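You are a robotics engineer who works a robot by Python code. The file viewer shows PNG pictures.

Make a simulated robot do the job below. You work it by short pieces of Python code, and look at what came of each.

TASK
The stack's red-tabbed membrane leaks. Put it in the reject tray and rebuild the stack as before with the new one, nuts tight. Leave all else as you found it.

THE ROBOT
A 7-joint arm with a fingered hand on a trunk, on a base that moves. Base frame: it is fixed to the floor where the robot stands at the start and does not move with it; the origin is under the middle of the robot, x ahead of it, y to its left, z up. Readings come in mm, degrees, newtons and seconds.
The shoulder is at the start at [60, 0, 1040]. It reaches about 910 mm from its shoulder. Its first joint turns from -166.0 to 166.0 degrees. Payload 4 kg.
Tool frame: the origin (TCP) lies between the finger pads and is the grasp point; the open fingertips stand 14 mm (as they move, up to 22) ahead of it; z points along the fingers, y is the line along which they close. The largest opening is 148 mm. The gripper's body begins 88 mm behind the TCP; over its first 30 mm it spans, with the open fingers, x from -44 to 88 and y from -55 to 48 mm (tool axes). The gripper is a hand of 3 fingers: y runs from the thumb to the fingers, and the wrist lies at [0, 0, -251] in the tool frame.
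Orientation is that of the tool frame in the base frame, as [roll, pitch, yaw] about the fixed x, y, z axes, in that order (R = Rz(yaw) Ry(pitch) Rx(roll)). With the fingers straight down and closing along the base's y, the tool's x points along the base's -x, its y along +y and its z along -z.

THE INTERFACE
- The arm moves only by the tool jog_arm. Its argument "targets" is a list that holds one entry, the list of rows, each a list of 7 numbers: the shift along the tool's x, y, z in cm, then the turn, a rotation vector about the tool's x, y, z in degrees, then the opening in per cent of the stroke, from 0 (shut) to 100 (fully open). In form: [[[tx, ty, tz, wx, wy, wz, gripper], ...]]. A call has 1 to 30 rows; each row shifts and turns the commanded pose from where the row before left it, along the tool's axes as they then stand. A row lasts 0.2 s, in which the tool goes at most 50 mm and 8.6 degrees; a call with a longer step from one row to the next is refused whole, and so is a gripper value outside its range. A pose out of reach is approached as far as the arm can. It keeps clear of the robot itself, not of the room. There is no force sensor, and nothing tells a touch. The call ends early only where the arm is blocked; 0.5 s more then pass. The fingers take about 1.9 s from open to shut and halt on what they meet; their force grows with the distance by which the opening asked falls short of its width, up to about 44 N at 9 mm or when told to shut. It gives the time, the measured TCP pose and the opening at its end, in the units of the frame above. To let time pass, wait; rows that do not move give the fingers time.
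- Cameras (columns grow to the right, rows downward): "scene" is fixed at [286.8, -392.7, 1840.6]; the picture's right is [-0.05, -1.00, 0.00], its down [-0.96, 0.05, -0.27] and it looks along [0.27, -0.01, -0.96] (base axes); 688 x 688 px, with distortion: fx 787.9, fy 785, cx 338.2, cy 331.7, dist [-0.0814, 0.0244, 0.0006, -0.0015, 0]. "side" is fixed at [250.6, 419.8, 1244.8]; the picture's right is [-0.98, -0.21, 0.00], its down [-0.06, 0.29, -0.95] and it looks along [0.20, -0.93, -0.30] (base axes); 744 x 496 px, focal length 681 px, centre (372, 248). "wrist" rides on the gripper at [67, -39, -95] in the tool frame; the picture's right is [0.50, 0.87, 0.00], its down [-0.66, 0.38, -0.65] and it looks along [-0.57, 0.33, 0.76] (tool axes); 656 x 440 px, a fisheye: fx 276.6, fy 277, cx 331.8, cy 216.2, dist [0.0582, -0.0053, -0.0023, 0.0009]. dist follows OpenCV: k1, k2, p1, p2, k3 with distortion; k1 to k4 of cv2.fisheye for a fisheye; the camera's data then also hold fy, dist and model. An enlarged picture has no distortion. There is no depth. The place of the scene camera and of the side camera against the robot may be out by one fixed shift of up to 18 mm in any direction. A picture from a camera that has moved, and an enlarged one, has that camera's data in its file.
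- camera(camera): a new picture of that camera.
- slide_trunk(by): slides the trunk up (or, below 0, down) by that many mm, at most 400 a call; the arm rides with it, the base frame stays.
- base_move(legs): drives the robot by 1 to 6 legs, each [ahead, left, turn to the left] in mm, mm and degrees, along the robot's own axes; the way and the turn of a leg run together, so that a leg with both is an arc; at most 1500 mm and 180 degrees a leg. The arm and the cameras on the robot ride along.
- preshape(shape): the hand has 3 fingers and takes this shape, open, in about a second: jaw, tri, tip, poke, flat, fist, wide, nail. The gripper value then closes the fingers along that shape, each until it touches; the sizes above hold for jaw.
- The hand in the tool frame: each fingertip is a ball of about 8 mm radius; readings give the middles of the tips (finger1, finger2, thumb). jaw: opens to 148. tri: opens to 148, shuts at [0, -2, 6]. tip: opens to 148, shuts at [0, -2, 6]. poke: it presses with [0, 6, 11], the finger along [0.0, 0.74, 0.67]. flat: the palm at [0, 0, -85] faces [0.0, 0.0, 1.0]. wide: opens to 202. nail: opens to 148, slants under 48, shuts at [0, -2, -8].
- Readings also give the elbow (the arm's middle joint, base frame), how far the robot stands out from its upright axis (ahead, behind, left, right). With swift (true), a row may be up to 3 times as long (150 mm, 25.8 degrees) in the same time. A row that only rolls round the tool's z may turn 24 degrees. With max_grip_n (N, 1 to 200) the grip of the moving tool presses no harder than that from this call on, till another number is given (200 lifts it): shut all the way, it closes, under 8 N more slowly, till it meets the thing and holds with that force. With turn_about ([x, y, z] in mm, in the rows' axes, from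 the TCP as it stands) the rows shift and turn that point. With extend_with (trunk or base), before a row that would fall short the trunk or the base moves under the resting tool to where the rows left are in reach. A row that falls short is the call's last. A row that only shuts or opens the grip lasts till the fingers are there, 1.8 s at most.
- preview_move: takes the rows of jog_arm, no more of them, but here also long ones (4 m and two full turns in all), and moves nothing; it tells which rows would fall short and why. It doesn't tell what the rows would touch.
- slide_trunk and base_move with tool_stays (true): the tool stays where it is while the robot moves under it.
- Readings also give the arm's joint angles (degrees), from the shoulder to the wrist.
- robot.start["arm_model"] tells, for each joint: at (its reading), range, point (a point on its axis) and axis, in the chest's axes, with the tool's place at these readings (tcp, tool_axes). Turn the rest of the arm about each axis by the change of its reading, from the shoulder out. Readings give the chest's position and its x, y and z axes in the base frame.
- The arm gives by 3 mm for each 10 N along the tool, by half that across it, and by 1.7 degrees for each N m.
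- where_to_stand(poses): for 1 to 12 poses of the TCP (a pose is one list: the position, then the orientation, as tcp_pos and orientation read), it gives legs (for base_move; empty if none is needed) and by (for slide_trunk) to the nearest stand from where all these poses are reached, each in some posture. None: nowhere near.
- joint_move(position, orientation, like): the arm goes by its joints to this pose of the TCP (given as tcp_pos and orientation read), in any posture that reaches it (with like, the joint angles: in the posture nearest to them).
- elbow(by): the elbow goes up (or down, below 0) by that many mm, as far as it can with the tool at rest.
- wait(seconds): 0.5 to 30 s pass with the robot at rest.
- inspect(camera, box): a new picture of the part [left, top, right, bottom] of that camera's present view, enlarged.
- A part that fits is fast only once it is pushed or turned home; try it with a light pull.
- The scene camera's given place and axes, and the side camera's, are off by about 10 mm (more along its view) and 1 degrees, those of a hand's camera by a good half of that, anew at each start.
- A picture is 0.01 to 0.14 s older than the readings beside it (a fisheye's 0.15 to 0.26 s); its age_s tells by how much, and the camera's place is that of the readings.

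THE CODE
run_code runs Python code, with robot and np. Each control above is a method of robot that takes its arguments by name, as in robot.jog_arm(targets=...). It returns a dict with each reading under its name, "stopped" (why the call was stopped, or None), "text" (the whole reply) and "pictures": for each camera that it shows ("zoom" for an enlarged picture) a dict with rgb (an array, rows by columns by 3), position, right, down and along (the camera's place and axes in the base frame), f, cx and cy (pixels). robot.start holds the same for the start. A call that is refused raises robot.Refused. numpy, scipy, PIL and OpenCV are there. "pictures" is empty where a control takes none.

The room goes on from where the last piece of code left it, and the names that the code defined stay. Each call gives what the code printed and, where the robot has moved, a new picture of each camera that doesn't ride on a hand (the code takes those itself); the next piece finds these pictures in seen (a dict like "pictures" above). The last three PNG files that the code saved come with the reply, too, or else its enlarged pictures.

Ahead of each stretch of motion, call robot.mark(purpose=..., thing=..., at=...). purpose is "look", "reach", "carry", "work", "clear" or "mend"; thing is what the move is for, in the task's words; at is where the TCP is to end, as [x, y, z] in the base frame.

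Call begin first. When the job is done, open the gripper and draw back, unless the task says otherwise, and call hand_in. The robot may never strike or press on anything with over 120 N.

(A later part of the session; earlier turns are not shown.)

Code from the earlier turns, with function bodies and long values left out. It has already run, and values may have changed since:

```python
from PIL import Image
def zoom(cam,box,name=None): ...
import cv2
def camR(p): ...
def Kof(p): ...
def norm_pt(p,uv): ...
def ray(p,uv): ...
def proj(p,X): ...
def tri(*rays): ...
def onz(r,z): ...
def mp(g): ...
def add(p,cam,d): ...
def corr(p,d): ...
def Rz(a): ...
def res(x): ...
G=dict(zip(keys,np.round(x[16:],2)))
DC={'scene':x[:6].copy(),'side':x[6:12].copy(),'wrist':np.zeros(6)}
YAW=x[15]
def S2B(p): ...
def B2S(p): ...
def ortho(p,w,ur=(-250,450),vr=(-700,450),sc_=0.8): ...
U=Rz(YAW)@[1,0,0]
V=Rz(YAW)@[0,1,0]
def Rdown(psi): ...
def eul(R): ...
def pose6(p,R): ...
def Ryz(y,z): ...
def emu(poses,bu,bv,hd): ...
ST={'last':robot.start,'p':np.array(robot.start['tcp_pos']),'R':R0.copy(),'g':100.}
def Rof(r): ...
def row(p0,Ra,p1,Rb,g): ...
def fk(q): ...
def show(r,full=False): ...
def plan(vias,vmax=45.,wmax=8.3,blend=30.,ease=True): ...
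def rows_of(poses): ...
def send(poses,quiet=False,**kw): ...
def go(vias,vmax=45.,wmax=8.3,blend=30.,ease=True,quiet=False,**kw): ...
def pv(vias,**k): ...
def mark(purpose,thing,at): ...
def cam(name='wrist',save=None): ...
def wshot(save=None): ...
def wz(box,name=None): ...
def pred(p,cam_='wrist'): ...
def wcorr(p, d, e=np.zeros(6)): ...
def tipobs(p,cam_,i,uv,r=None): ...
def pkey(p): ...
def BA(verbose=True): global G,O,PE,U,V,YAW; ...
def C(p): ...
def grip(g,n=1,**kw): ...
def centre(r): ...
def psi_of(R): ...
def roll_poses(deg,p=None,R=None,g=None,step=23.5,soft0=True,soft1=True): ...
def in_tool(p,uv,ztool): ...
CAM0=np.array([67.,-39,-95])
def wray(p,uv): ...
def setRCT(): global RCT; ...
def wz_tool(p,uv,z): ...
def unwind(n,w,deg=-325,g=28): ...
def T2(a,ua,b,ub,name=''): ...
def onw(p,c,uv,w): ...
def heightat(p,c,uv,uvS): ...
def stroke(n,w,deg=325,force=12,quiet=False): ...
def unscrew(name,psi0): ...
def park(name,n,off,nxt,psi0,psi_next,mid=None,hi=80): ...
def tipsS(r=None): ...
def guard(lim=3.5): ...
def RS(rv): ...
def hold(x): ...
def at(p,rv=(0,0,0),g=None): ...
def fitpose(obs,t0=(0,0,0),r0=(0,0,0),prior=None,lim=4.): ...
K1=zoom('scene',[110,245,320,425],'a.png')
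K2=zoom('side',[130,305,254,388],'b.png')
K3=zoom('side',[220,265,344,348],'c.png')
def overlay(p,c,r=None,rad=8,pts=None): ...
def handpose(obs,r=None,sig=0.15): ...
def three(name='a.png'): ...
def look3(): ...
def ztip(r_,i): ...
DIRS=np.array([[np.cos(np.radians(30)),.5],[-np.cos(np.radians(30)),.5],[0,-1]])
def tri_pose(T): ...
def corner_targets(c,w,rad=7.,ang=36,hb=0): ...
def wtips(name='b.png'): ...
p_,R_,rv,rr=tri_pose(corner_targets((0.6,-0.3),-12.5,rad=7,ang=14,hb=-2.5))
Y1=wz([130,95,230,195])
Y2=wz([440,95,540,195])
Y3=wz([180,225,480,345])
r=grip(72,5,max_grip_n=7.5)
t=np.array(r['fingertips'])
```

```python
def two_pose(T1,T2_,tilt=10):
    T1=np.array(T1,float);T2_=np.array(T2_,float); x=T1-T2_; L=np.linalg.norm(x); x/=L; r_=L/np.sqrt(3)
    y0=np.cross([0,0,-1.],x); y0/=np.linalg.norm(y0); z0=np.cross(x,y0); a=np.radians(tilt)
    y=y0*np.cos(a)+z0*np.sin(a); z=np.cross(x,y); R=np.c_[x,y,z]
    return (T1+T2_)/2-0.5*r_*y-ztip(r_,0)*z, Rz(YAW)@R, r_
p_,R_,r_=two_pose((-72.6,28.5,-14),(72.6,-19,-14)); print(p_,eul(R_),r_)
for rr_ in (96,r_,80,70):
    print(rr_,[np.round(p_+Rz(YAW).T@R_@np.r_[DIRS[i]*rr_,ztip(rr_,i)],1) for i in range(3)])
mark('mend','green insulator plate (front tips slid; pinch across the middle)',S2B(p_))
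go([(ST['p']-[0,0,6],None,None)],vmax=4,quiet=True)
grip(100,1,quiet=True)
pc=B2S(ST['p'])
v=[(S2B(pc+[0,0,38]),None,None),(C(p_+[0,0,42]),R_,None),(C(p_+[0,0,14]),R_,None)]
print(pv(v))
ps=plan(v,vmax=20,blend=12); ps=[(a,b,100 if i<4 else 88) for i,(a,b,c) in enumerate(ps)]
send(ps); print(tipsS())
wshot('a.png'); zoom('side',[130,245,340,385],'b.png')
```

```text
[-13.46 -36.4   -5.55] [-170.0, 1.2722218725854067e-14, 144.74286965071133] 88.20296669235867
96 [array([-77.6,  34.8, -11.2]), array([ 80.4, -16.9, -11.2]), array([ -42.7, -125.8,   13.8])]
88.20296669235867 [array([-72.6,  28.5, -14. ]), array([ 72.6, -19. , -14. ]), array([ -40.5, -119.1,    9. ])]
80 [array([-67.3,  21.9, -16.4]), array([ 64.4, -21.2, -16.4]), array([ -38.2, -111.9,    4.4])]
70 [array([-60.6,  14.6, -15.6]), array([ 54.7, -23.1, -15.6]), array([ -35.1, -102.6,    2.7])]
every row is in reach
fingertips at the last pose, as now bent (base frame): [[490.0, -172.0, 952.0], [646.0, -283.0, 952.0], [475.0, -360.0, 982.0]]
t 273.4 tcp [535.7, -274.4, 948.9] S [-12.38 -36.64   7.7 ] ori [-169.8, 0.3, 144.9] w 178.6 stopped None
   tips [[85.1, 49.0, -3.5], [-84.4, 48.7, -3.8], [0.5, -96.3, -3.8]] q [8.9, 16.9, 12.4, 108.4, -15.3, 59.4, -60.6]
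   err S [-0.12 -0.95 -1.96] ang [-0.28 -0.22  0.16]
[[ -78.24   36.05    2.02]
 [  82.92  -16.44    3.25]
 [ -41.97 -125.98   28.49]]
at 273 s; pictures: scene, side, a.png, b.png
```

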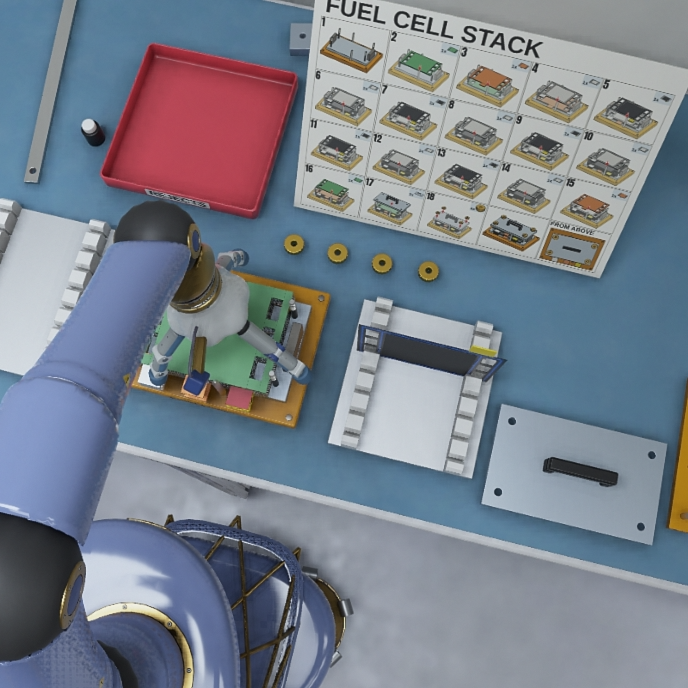

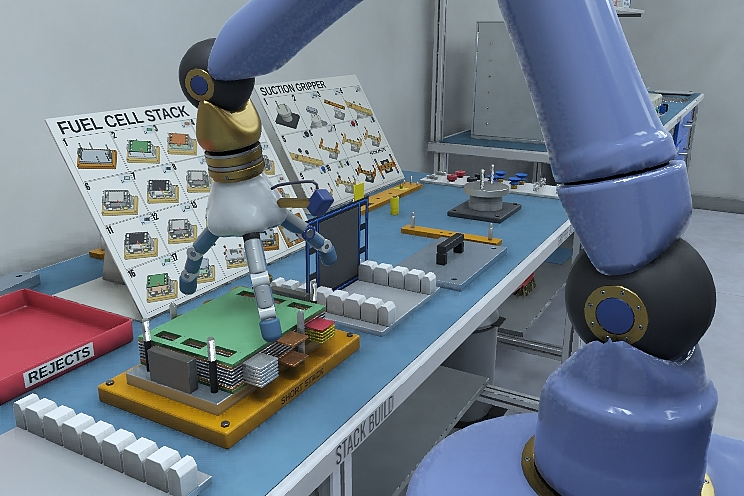

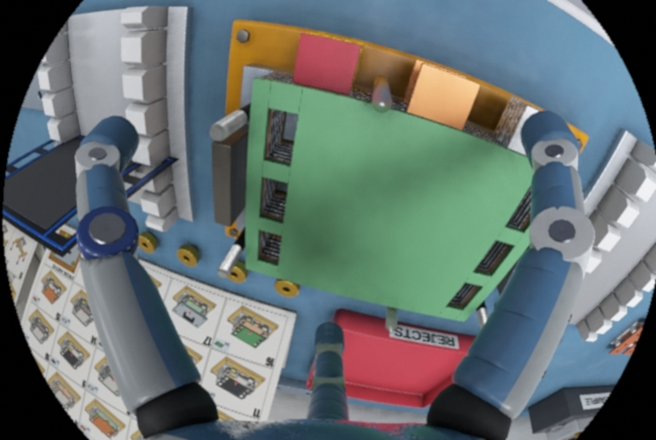

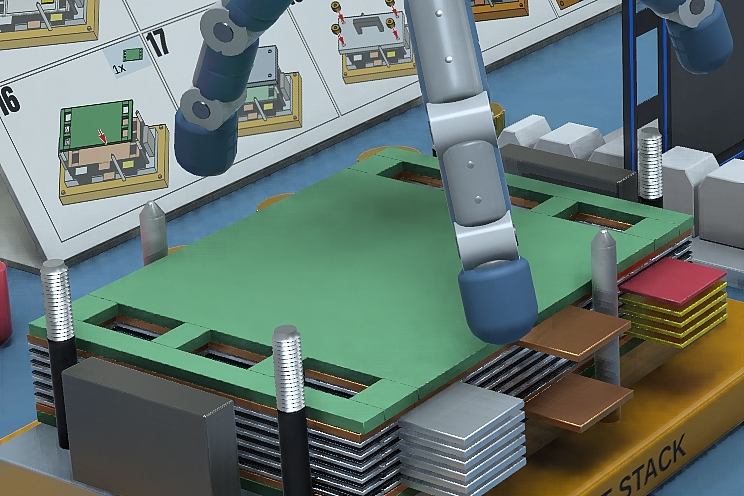

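```python
FIX={'pinF':(-G['pinu'],-G['pinv'],G['pinw']),'pinB':(G['pinu'],G['pinv'],G['pinw']),'sFR':(-44.85,-89.3,12.2),'sBR':(44.85,-89.3,12.2),'sFL':(-44.85,89.3,12.2),'sBL':(44.85,89.3,12.2),
'boltFR':(-G['bu'],-G['bv'],G['bw']),'boltFL':(-G['bu'],G['bv'],G['bw']),'boltBR':(G['bu'],-G['bv'],G['bw'])}
def wproj(p,X,r=None):
    r=r or ST['last']; R=Rz(YAW).T@Rof(r); c=RCT.T@(R.T@(np.array(X,float)-B2S(r['tcp_pos']))-CAM0-DC['wrist'][:3])
    if p.get('model')=='fisheye':
        rr=np.hypot(c[0],c[1]); th=np.arctan2(rr,c[2]); k=p['dist']; td=th*(1+k[0]*th**2+k[1]*th**4+k[2]*th**6+k[3]*th**8)
        return np.array([p['f']*td*c[0]/rr+p['cx'],p['fy']*td*c[1]/rr+p['cy']])
    return c[:2]/c[2]*p['f']+[p['cx'],p['cy']]
def tiles(names,pts=None,half=22,size=300,save='a.png',cols=5):
    """small close-ups round predicted points; returns pictures whose pixel = tile pixel"""
    base=cam('wrist'); out={}; ims=[]
    for k in names:
        X=(pts or FIX)[k]; uv=wproj(base,X)
        if not(half<uv[0]<656-half and half<uv[1]<440-half): continue
        p=wz([int(uv[0]-half),int(uv[1]-half),int(uv[0]+half),int(uv[1]+half)]); H,W_=p['rgb'].shape[:2]; s=size/W_
        q=dict(p); q['rgb']=cv2.resize(p['rgb'],(size,int(round(H*s))),interpolation=cv2.INTER_AREA); q['f']=p['f']*s; q['cx']=(p['cx']+.5)*s-.5; q['cy']=(p['cy']+.5)*s-.5; q['X']=X; q['off']=((len(ims)%cols)*size,(len(ims)//cols)*size)
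        im=np.zeros((size,size,3),np.uint8); h=min(size,q['rgb'].shape[0]); im[:h]=q['rgb'][:h]
        pr=wproj(q,X); cv2.drawMarker(im,tuple(np.round(pr).astype(int).tolist()),(255,0,255),0,7,1); cv2.putText(im,k,(3,14),0,0.5,(255,255,0))
        out[k]=q; ims.append(im); print(k,np.round(pr+q['off']))
    while len(ims)%cols and len(ims)>cols: ims.append(np.zeros_like(ims[0]))
    Image.fromarray(np.vstack([np.hstack(ims[i:i+cols]) for i in range(0,len(ims),cols)])).save(save); return out
def hp(T,picks,**k): return handpose([(T[n],T[n]['X'],np.array(uv,float)-T[n]['off']) for n,uv in picks.items()],**k)
T=tiles(['pinF','pinB','sFR','sBR','boltFR'])
```

```text
pinF [147. 157.]
pinB [447. 148.]
sFR [759. 156.]
sBR [1059.  146.]
boltFR [1360.  165.]
at 273 s; pictures: a.png
```

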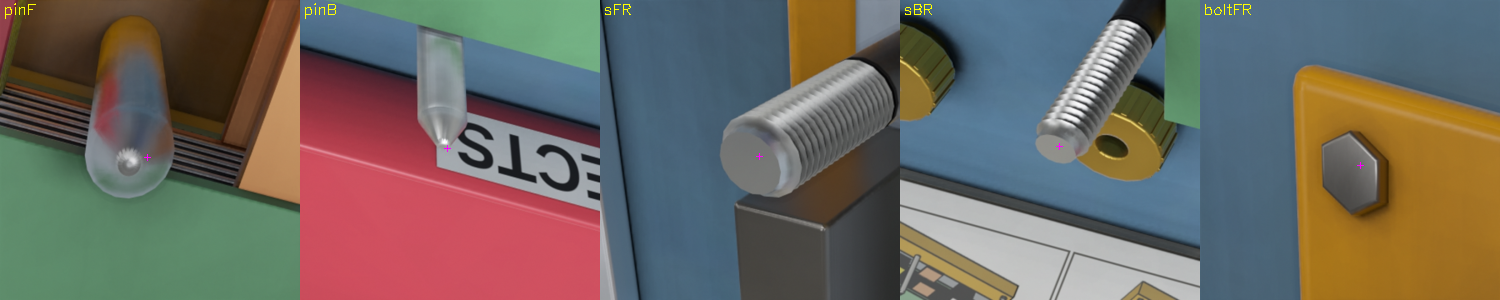

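```python
xh=hp(T,dict(pinF=(128,163),pinB=(444,145),sFR=(750,160),sBR=(1056,148),boltFR=(1350,172)))
```

```text
hand S [-13.18 -35.61   8.12] rot [ 0.05 -0.05 -0.22] minus cmd [-0.92  0.09 -1.54] res px [ 2.05 -1.73 -2.85  0.48 -0.48  1.84 -0.86 -1.2   0.72  0.75]
at 273 s; pictures: none, as the robot has not moved
```

```python
BIAS=np.array([-1.0,0.,-1.4])
p_,R_,r_=two_pose((-73,28.5,-13.5),(72.2,-18,-13.5))
ST['g']=85
go([(C(p_),R_,None)],vmax=6); guard(); print(tipsS())
r=grip(70,5,max_grip_n=5); print(tipsS())
def look2(save='a.png'):
    t=tipsS(); ims=[]
    for i in (0,1):
        uv=proj(corr(robot.start['pictures']['side'],DC['side']),S2B(t[i]))[0]
        q=zoom('side',[int(uv[0]-31),int(uv[1]-25),int(uv[0]+31),int(uv[1]+25)]); ims.append(cv2.resize(overlay(q,'side')[:,60:684],(624,496)))
    q=wz([455,75,585,205]); ims.append(cv2.resize(overlay(q,'wrist'),(496,496)))
    Image.fromarray(np.hstack(ims)).save(save)
look2()
zoom('side',[130,275,340,415],'b.png')
```

```text
t 274.5 tcp [537.0, -274.0, 937.2] S [-11.25 -35.88  -4.  ] ori [-169.8, 0.3, 144.9] w 171.6 stopped None
   tips [[81.7, 46.9, -1.5], [-81.1, 47.0, -2.0], [-0.2, -94.0, -1.2]] q [8.7, 18.0, 12.2, 109.4, -15.9, 57.4, -59.8]
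   err S [ 1.32  0.01 -0.4 ] ang [-0.28 -0.22 -0.2 ]
[[ -74.62   33.46  -11.26]
 [  80.3   -16.55   -9.93]
 [ -39.61 -123.72   13.82]]
t 280.5 tcp [536.7, -273.6, 937.5] S [-11.66 -35.58  -3.7 ] ori [-170.1, -0.1, 145.1] w 155.0 stopped None
   tips [[73.6, 40.9, 4.5], [-75.7, 41.5, 3.5], [0.3, -81.1, 5.4]] q [8.9, 18.0, 12.4, 109.4, -15.5, 57.5, -60.5]
   err S [ 0.92  0.3  -0.1 ] ang [ 0.13  0.06 -0.  ]
[[ -69.72   24.5   -15.04]
 [  72.7   -20.3   -14.42]
 [ -36.58 -112.47    4.92]]
at 282 s; pictures: scene, side, a.png, b.png
```

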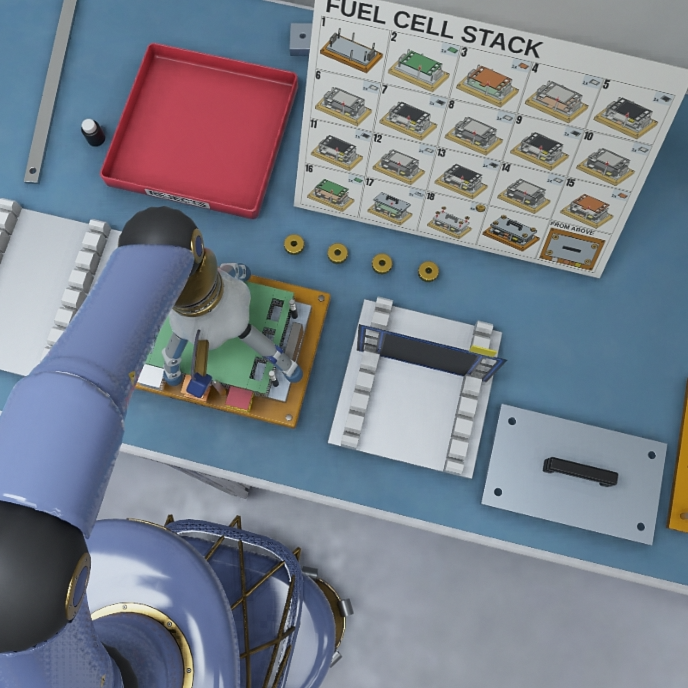

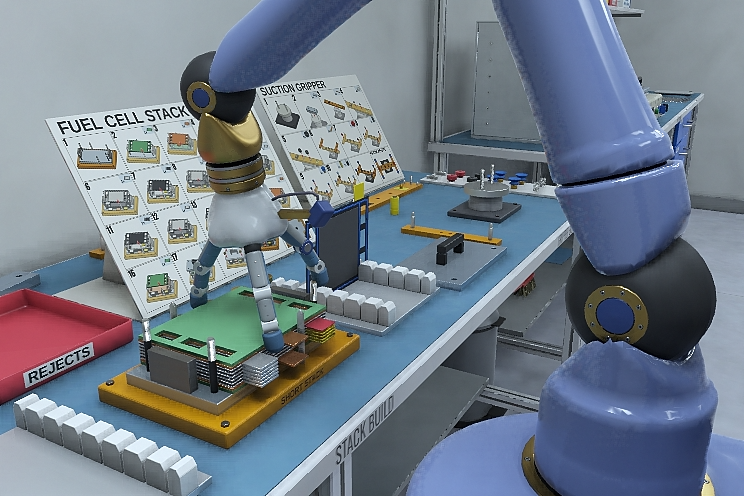

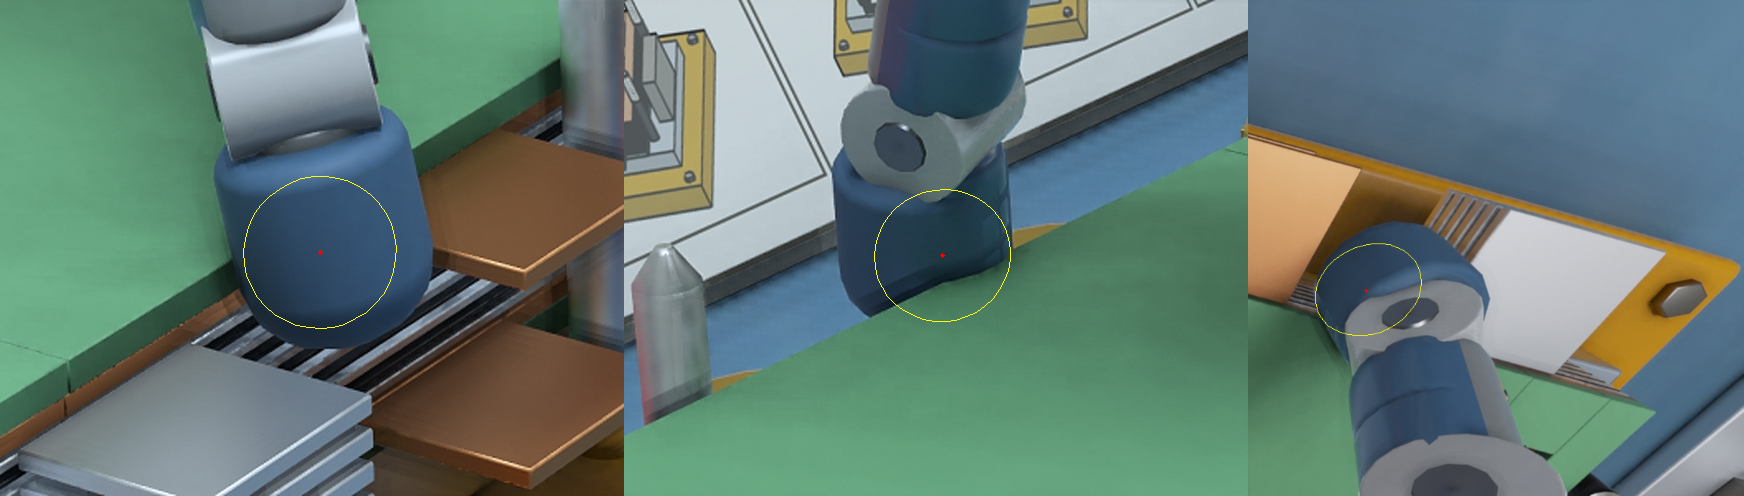

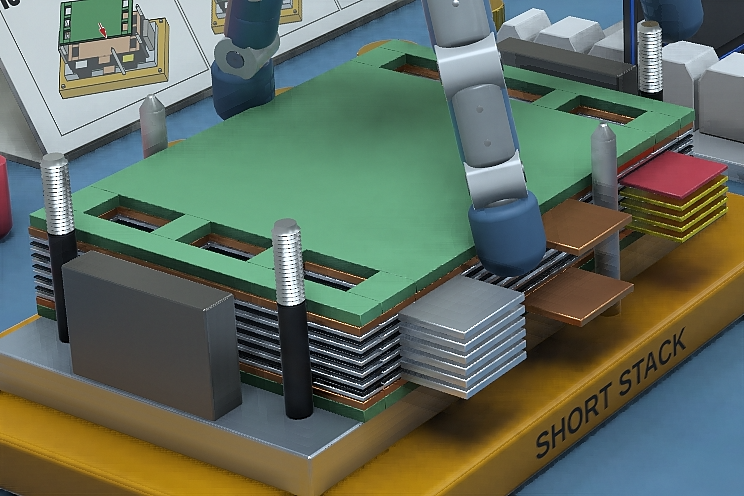

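```python
mark('carry','green insulator plate (to the empty rack)',S2B([70,225,-35]))
p0=ST['p'].copy()
send([(p0+V*1.0+[0,0,0.5],ST['R'],70),(p0+V*1.5+[0,0,1],ST['R'],70),(p0+V*1.5+[0,0,3],ST['R'],70),(p0+V*1.5+[0,0,6],ST['R'],70),(p0+V*1.5+[0,0,8],ST['R'],70)],max_grip_n=8); print(tipsS())
look2()
zoom('side',[130,275,340,415],'b.png')
```

```text
t 283.4 tcp [536.1, -271.5, 942.5] S [-12.85 -33.75   1.3 ] ori [-170.0, 0.0, 145.1] w 146.8 stopped None
   tips [[72.1, 38.0, 4.8], [-74.7, 41.1, 3.8], [-0.6, -77.0, 6.2]] q [8.7, 17.4, 12.5, 108.9, -15.4, 58.7, -60.4]
   err S [-0.28  0.63 -3.1 ] ang [ 0. -0. -0.]
[[ -70.36   23.08  -10.03]
 [  70.43  -18.62   -9.58]
 [ -35.73 -107.18    8.56]]
at 283 s; pictures: scene, side, a.png, b.png
```

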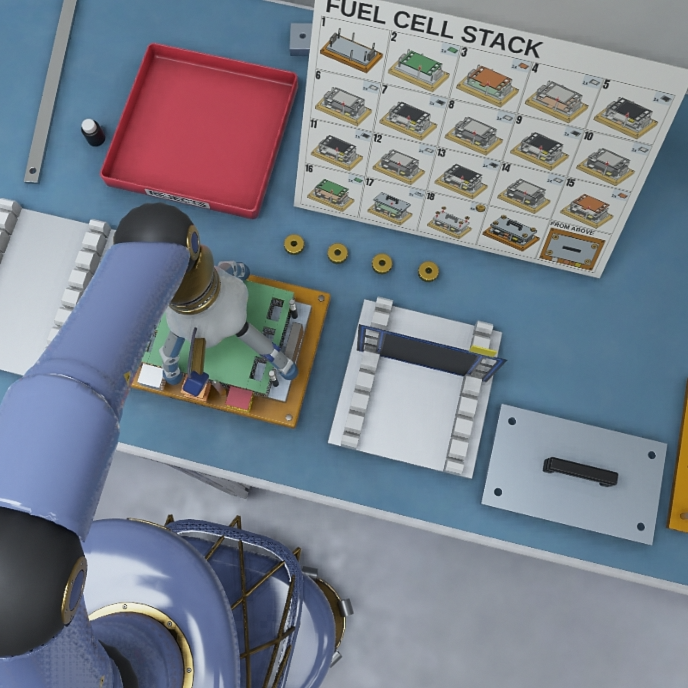

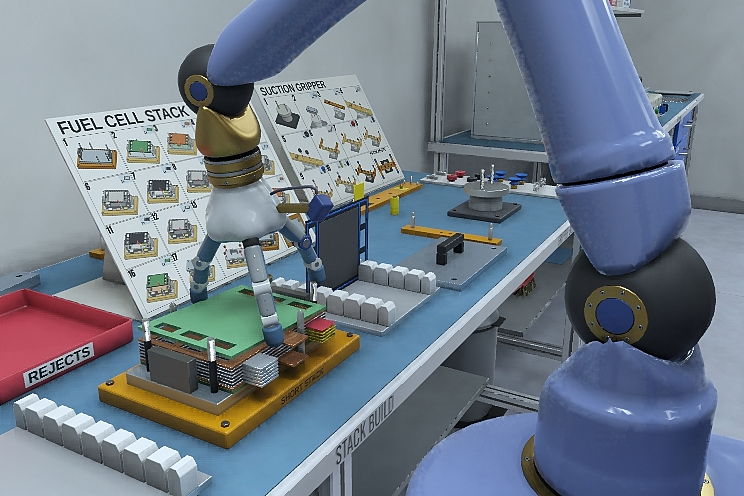

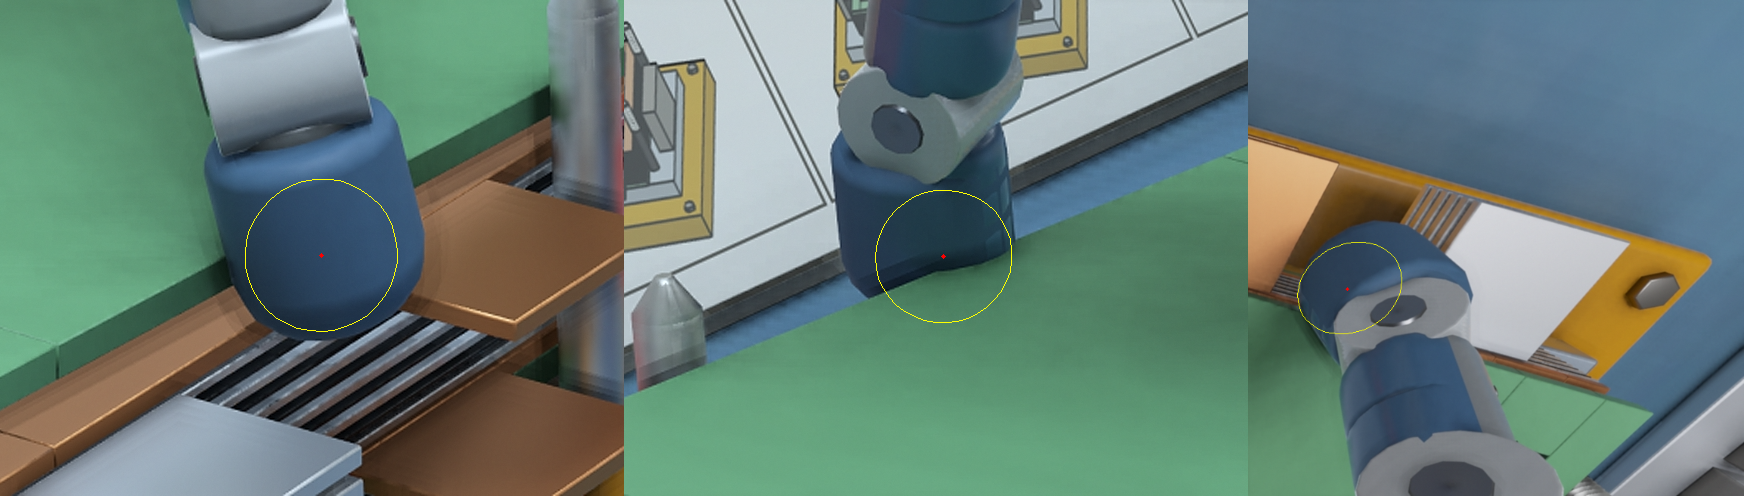

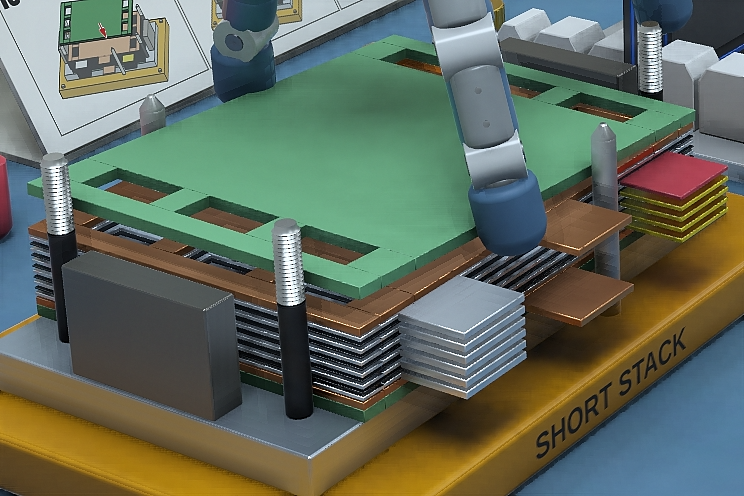

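```python
p0=ST['p'].copy()
send([(p0+V*1.5,ST['R'],70),(p0+V*2.5+[0,0,1],ST['R'],70),(p0+V*2.5+[0,0,3],ST['R'],70)]); print(tipsS())
look2()
zoom('side',[130,275,340,415],'b.png')
Y=wz([205,60,345,200]); Image.fromarray(Y['rgb']).save('c.png')
```

```text
t 284.3 tcp [536.9, -270.1, 946.9] S [-12.5  -32.18   5.7 ] ori [-170.0, 0.1, 145.1] w 146.8 stopped None
   tips [[70.9, 36.9, 5.1], [-76.1, 39.9, 3.8], [-0.6, -77.0, 6.2]] q [8.5, 17.1, 12.6, 108.7, -15.3, 59.2, -60.2]
   err S [ 0.08 -0.3  -1.7 ] ang [-0.03 -0.1  -0.  ]
[[ -69.19   23.2    -5.86]
 [  71.78  -18.6    -4.84]
 [ -35.39 -105.6    12.96]]
at 284 s; pictures: scene, side, a.png, b.png, c.png
```

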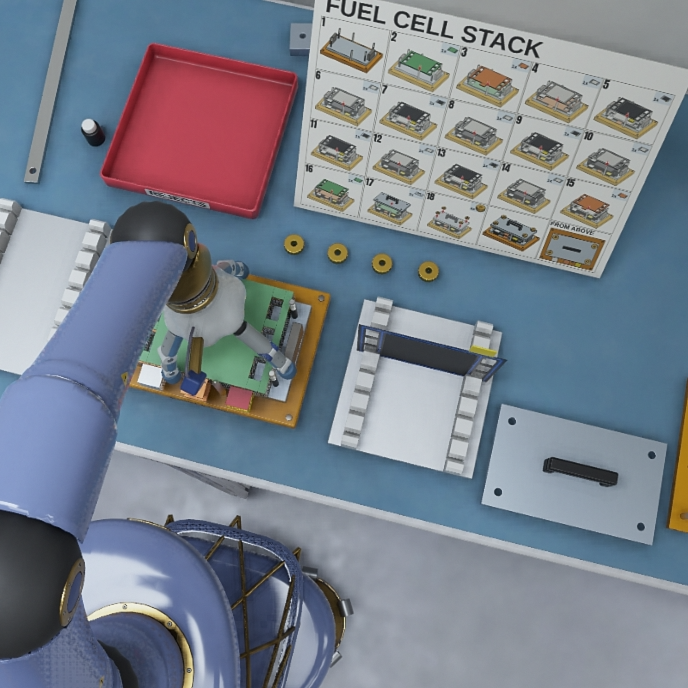

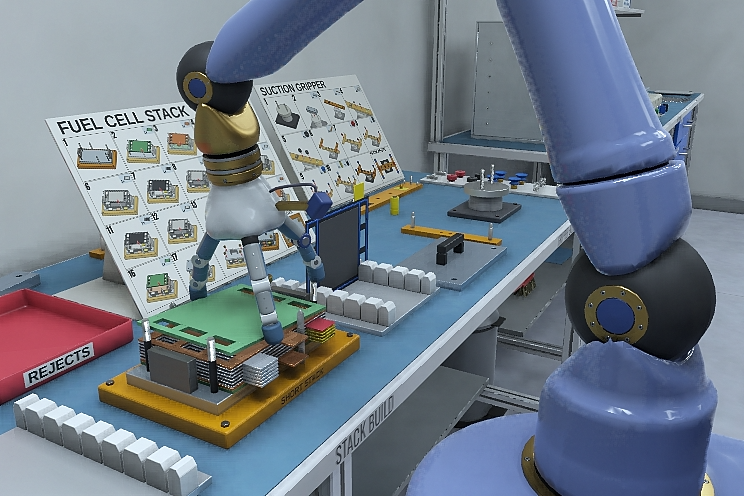

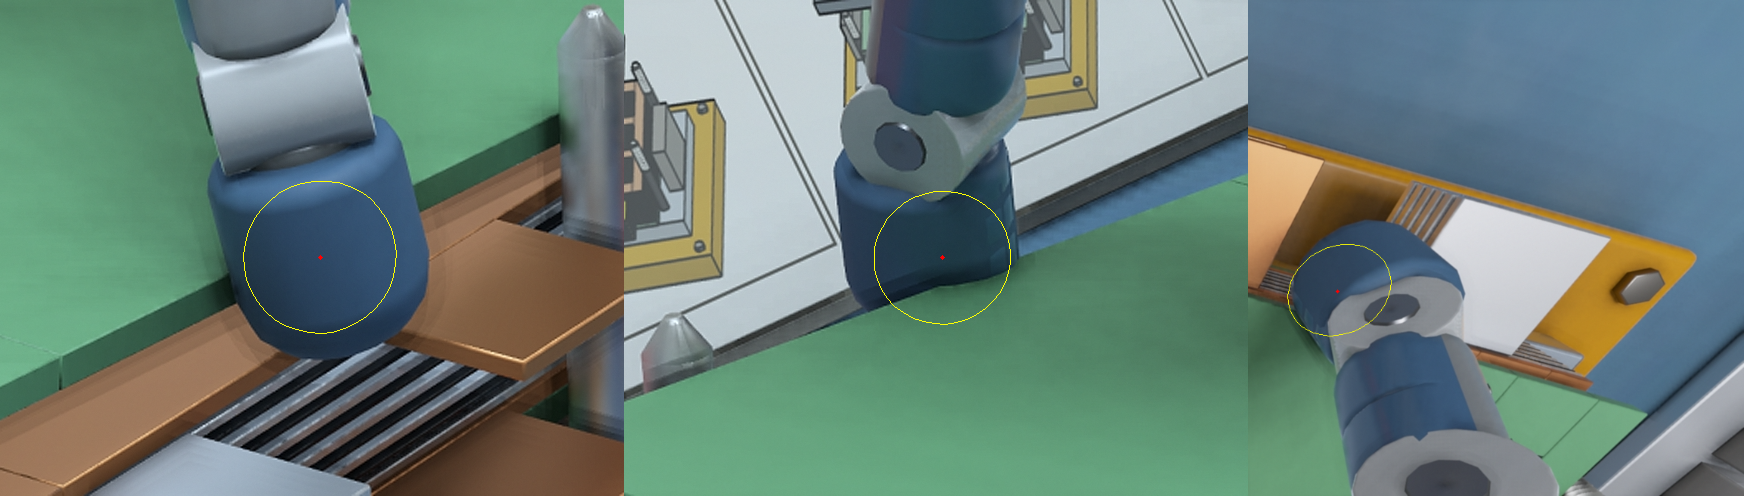

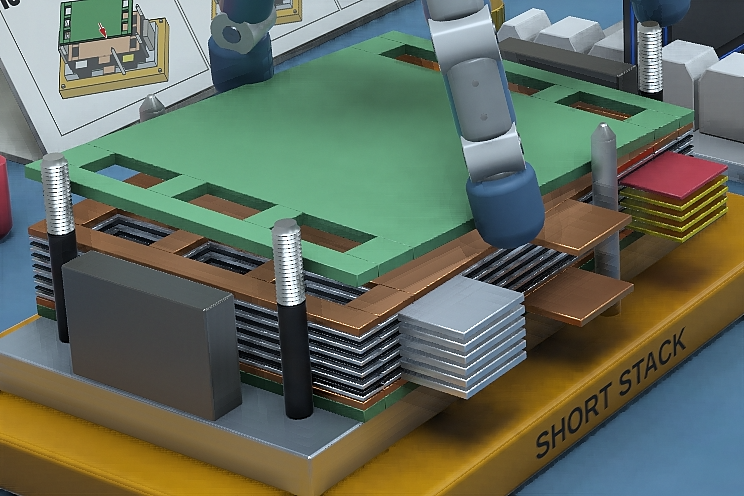

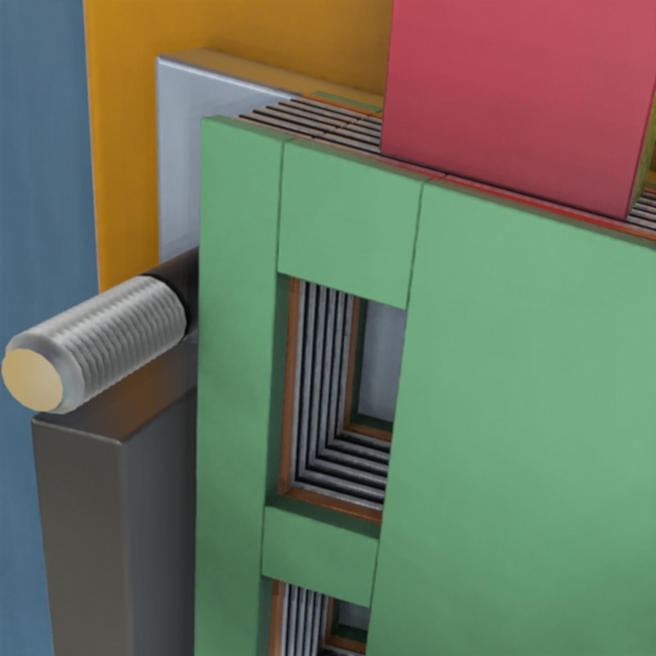

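```python
a=zoom('side',[230,295,330,362]); 
r=robot.wait(seconds=3); ST['last']=r; show(r); print(tipsS())
b=zoom('side',[230,295,330,362])
Image.fromarray(np.hstack([a['rgb'],np.clip(128+2*(a['rgb'].astype(int)-b['rgb']),0,255).astype(np.uint8)])).save('a.png')
K2b=zoom('side',[130,285,254,368],'b.png'); K3b=zoom('side',[220,265,344,348],'c.png')
```

```text
t 287.3 tcp [536.9, -270.1, 946.7] S [-12.5  -32.18   5.5 ] ori [-169.8, 0.0, 145.0] w 146.8 stopped None
   tips [[70.9, 36.9, 5.1], [-76.1, 39.9, 3.8], [-0.6, -77.0, 6.2]] q [8.5, 17.1, 12.6, 108.7, -15.3, 59.2, -60.2]
[[ -69.12   23.27   -6.06]
 [  71.77  -18.78   -5.31]
 [ -35.5  -105.54   13.03]]
at 287 s; pictures: scene, side, a.png, b.png, c.png
```

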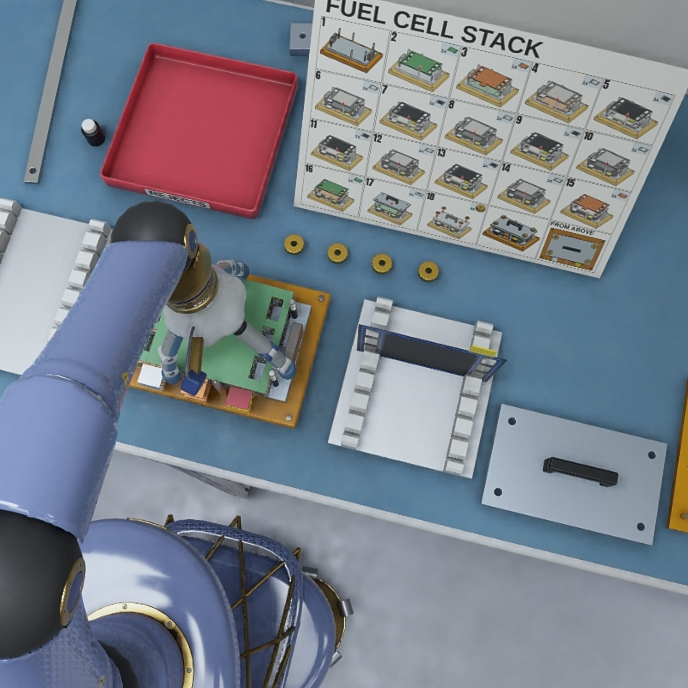

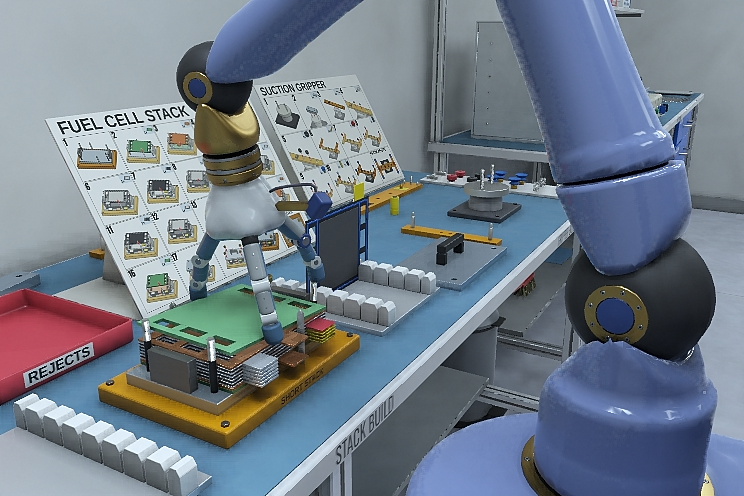

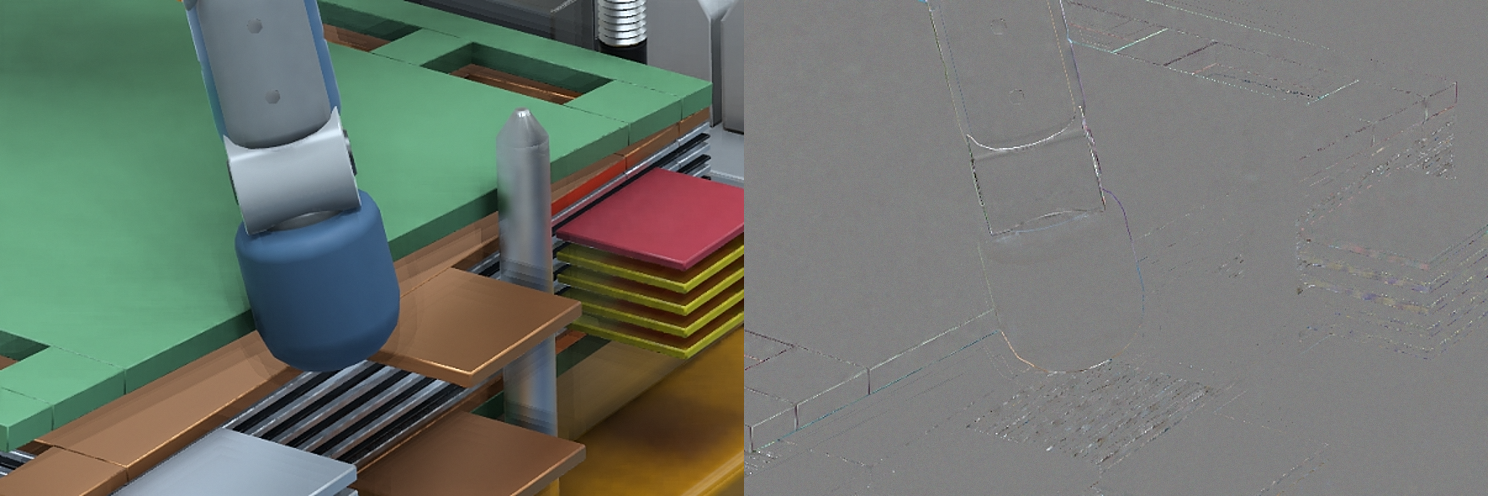

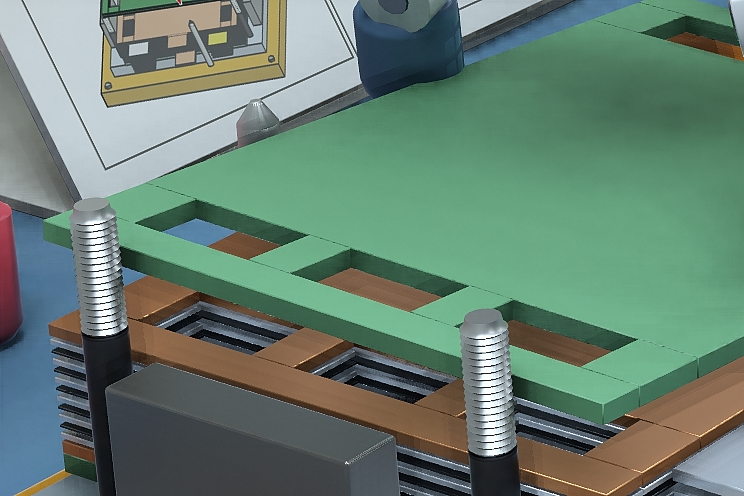

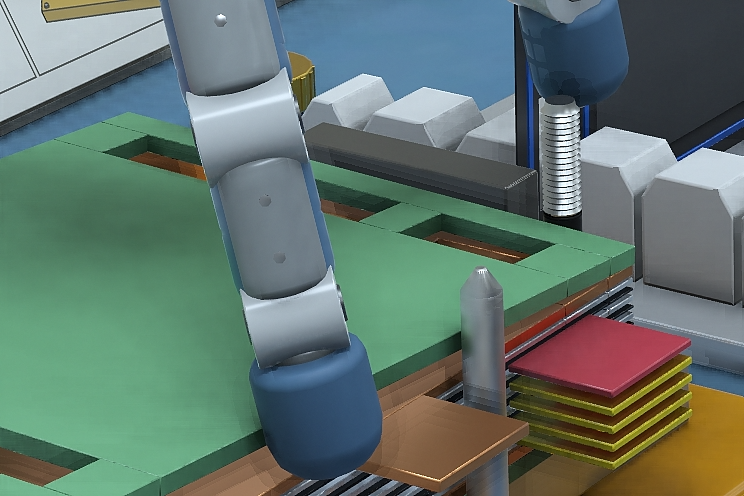

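```python
LU,LV=64.6,84.6
K1b=zoom('scene',[190,270,310,400],'a.png')
x=fitpose([(K2b,'side',(LU,LV,0),(44,218)),(K2b,'side',(-LU,LV,0),(603,403)),(K3b,'side',(LU,-LV,0),(127,112)),(K3b,'side',(-LU,-LV,0),(634,245)),(Y,'wrist',(-LU,-LV,0),(202,119))],t0=(0,0,-5),prior=[.1,.1,0,0,0,0.5],lim=8)
Y2=wz([205,130,265,190],'b.png'); Y3=wz([345,75,405,135],'c.png')
```

```text
pose [ 2.02 -2.46 -6.59  4.31 -1.84 -0.07] rms px 1.9599861679955637
at 287 s; pictures: a.png, b.png, c.png
```

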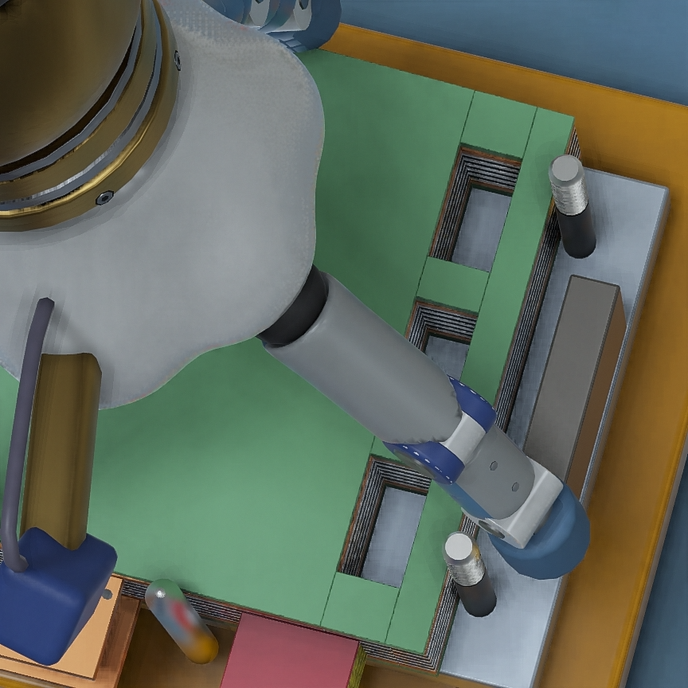

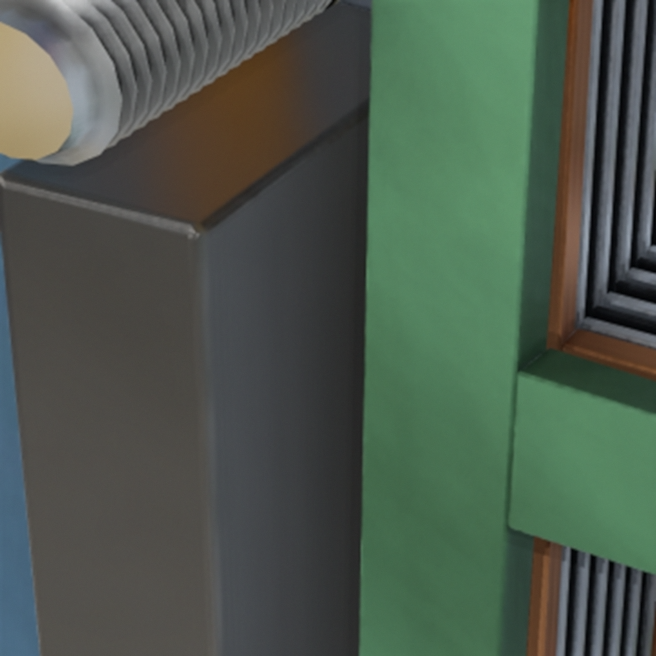

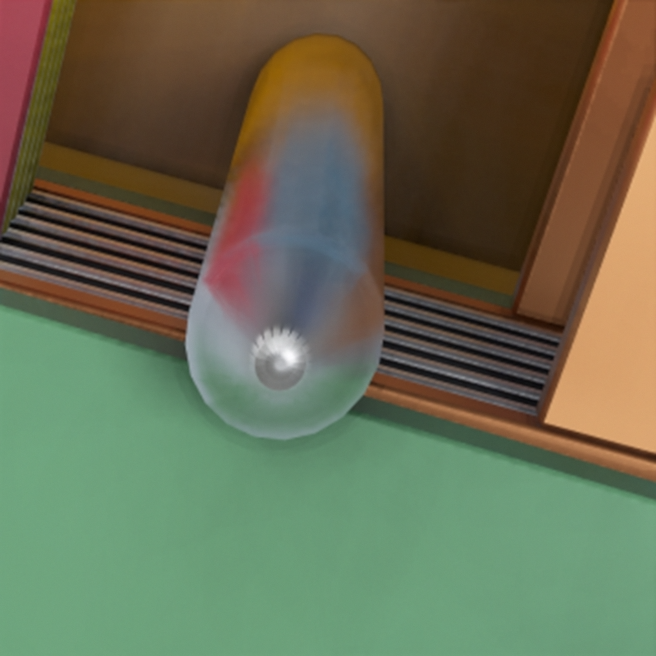

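```python
x=fitpose([(K2b,'side',(LU,LV,0),(44,218)),(K2b,'side',(-LU,LV,0),(603,403)),(K3b,'side',(LU,-LV,0),(127,112)),(K3b,'side',(-LU,-LV,0),(634,245)),(K1b,'scene',(-LU,-LV,0),(422,654)),(K1b,'scene',(LU,-LV,0),(572,117))],t0=(0,0,-5))
x0_=fitpose([(K2,'side',(LU,LV,0),(48,185)),(K2,'side',(-LU,LV,0),(607,352)),(K3,'side',(LU,-LV,0),(124,126)),(K3,'side',(-LU,-LV,0),(633,244)),(K1,'scene',(-LU,-LV,0),(511,533)),(K1,'scene',(LU,-LV,0),(602,204)),(K1,'scene',(-LU,LV,0),(66,423)),(K1,'scene',(LU,LV,0),(171,101))],t0=(0,0,-13))
```

```text
pose [-0.86 -0.03 -4.94  4.29 -1.65 -0.16] rms px 0.7819551664131383
pose [ -0.02  -0.2  -13.24  -0.07  -0.01   0.13] rms px 0.4203920169614613
at 287 s; pictures: none, as the robot has not moved
```

```python
p0=ST['p'].copy()
send([(p0+U*1.5,ST['R'],70),(p0+U*1.5,ST['R'],70),(p0+U*1.5+[0,0,2],ST['R'],70)]); print(tipsS())
K1b=zoom('scene',[190,270,310,400],'a.png');K2b=zoom('side',[130,285,254,368],'b.png'); K3b=zoom('side',[220,265,344,348],'c.png')
```

```text
t 288.2 tcp [537.6, -269.0, 948.5] S [-12.15 -30.92   7.3 ] ori [-169.7, -0.1, 145.0] w 146.7 stopped None
   tips [[72.3, 36.6, 4.7], [-75.1, 39.1, 4.4], [-0.6, -77.0, 6.2]] q [8.5, 17.2, 12.6, 108.1, -15.2, 59.8, -60.4]
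   err S [-1.08  0.96 -2.1 ] ang [-0.26  0.19 -0.1 ]
[[ -70.2    24.73   -3.75]
 [  70.87  -18.08   -4.15]
 [ -35.14 -104.28   14.96]]
at 288 s; pictures: scene, side, a.png, b.png, c.png
```

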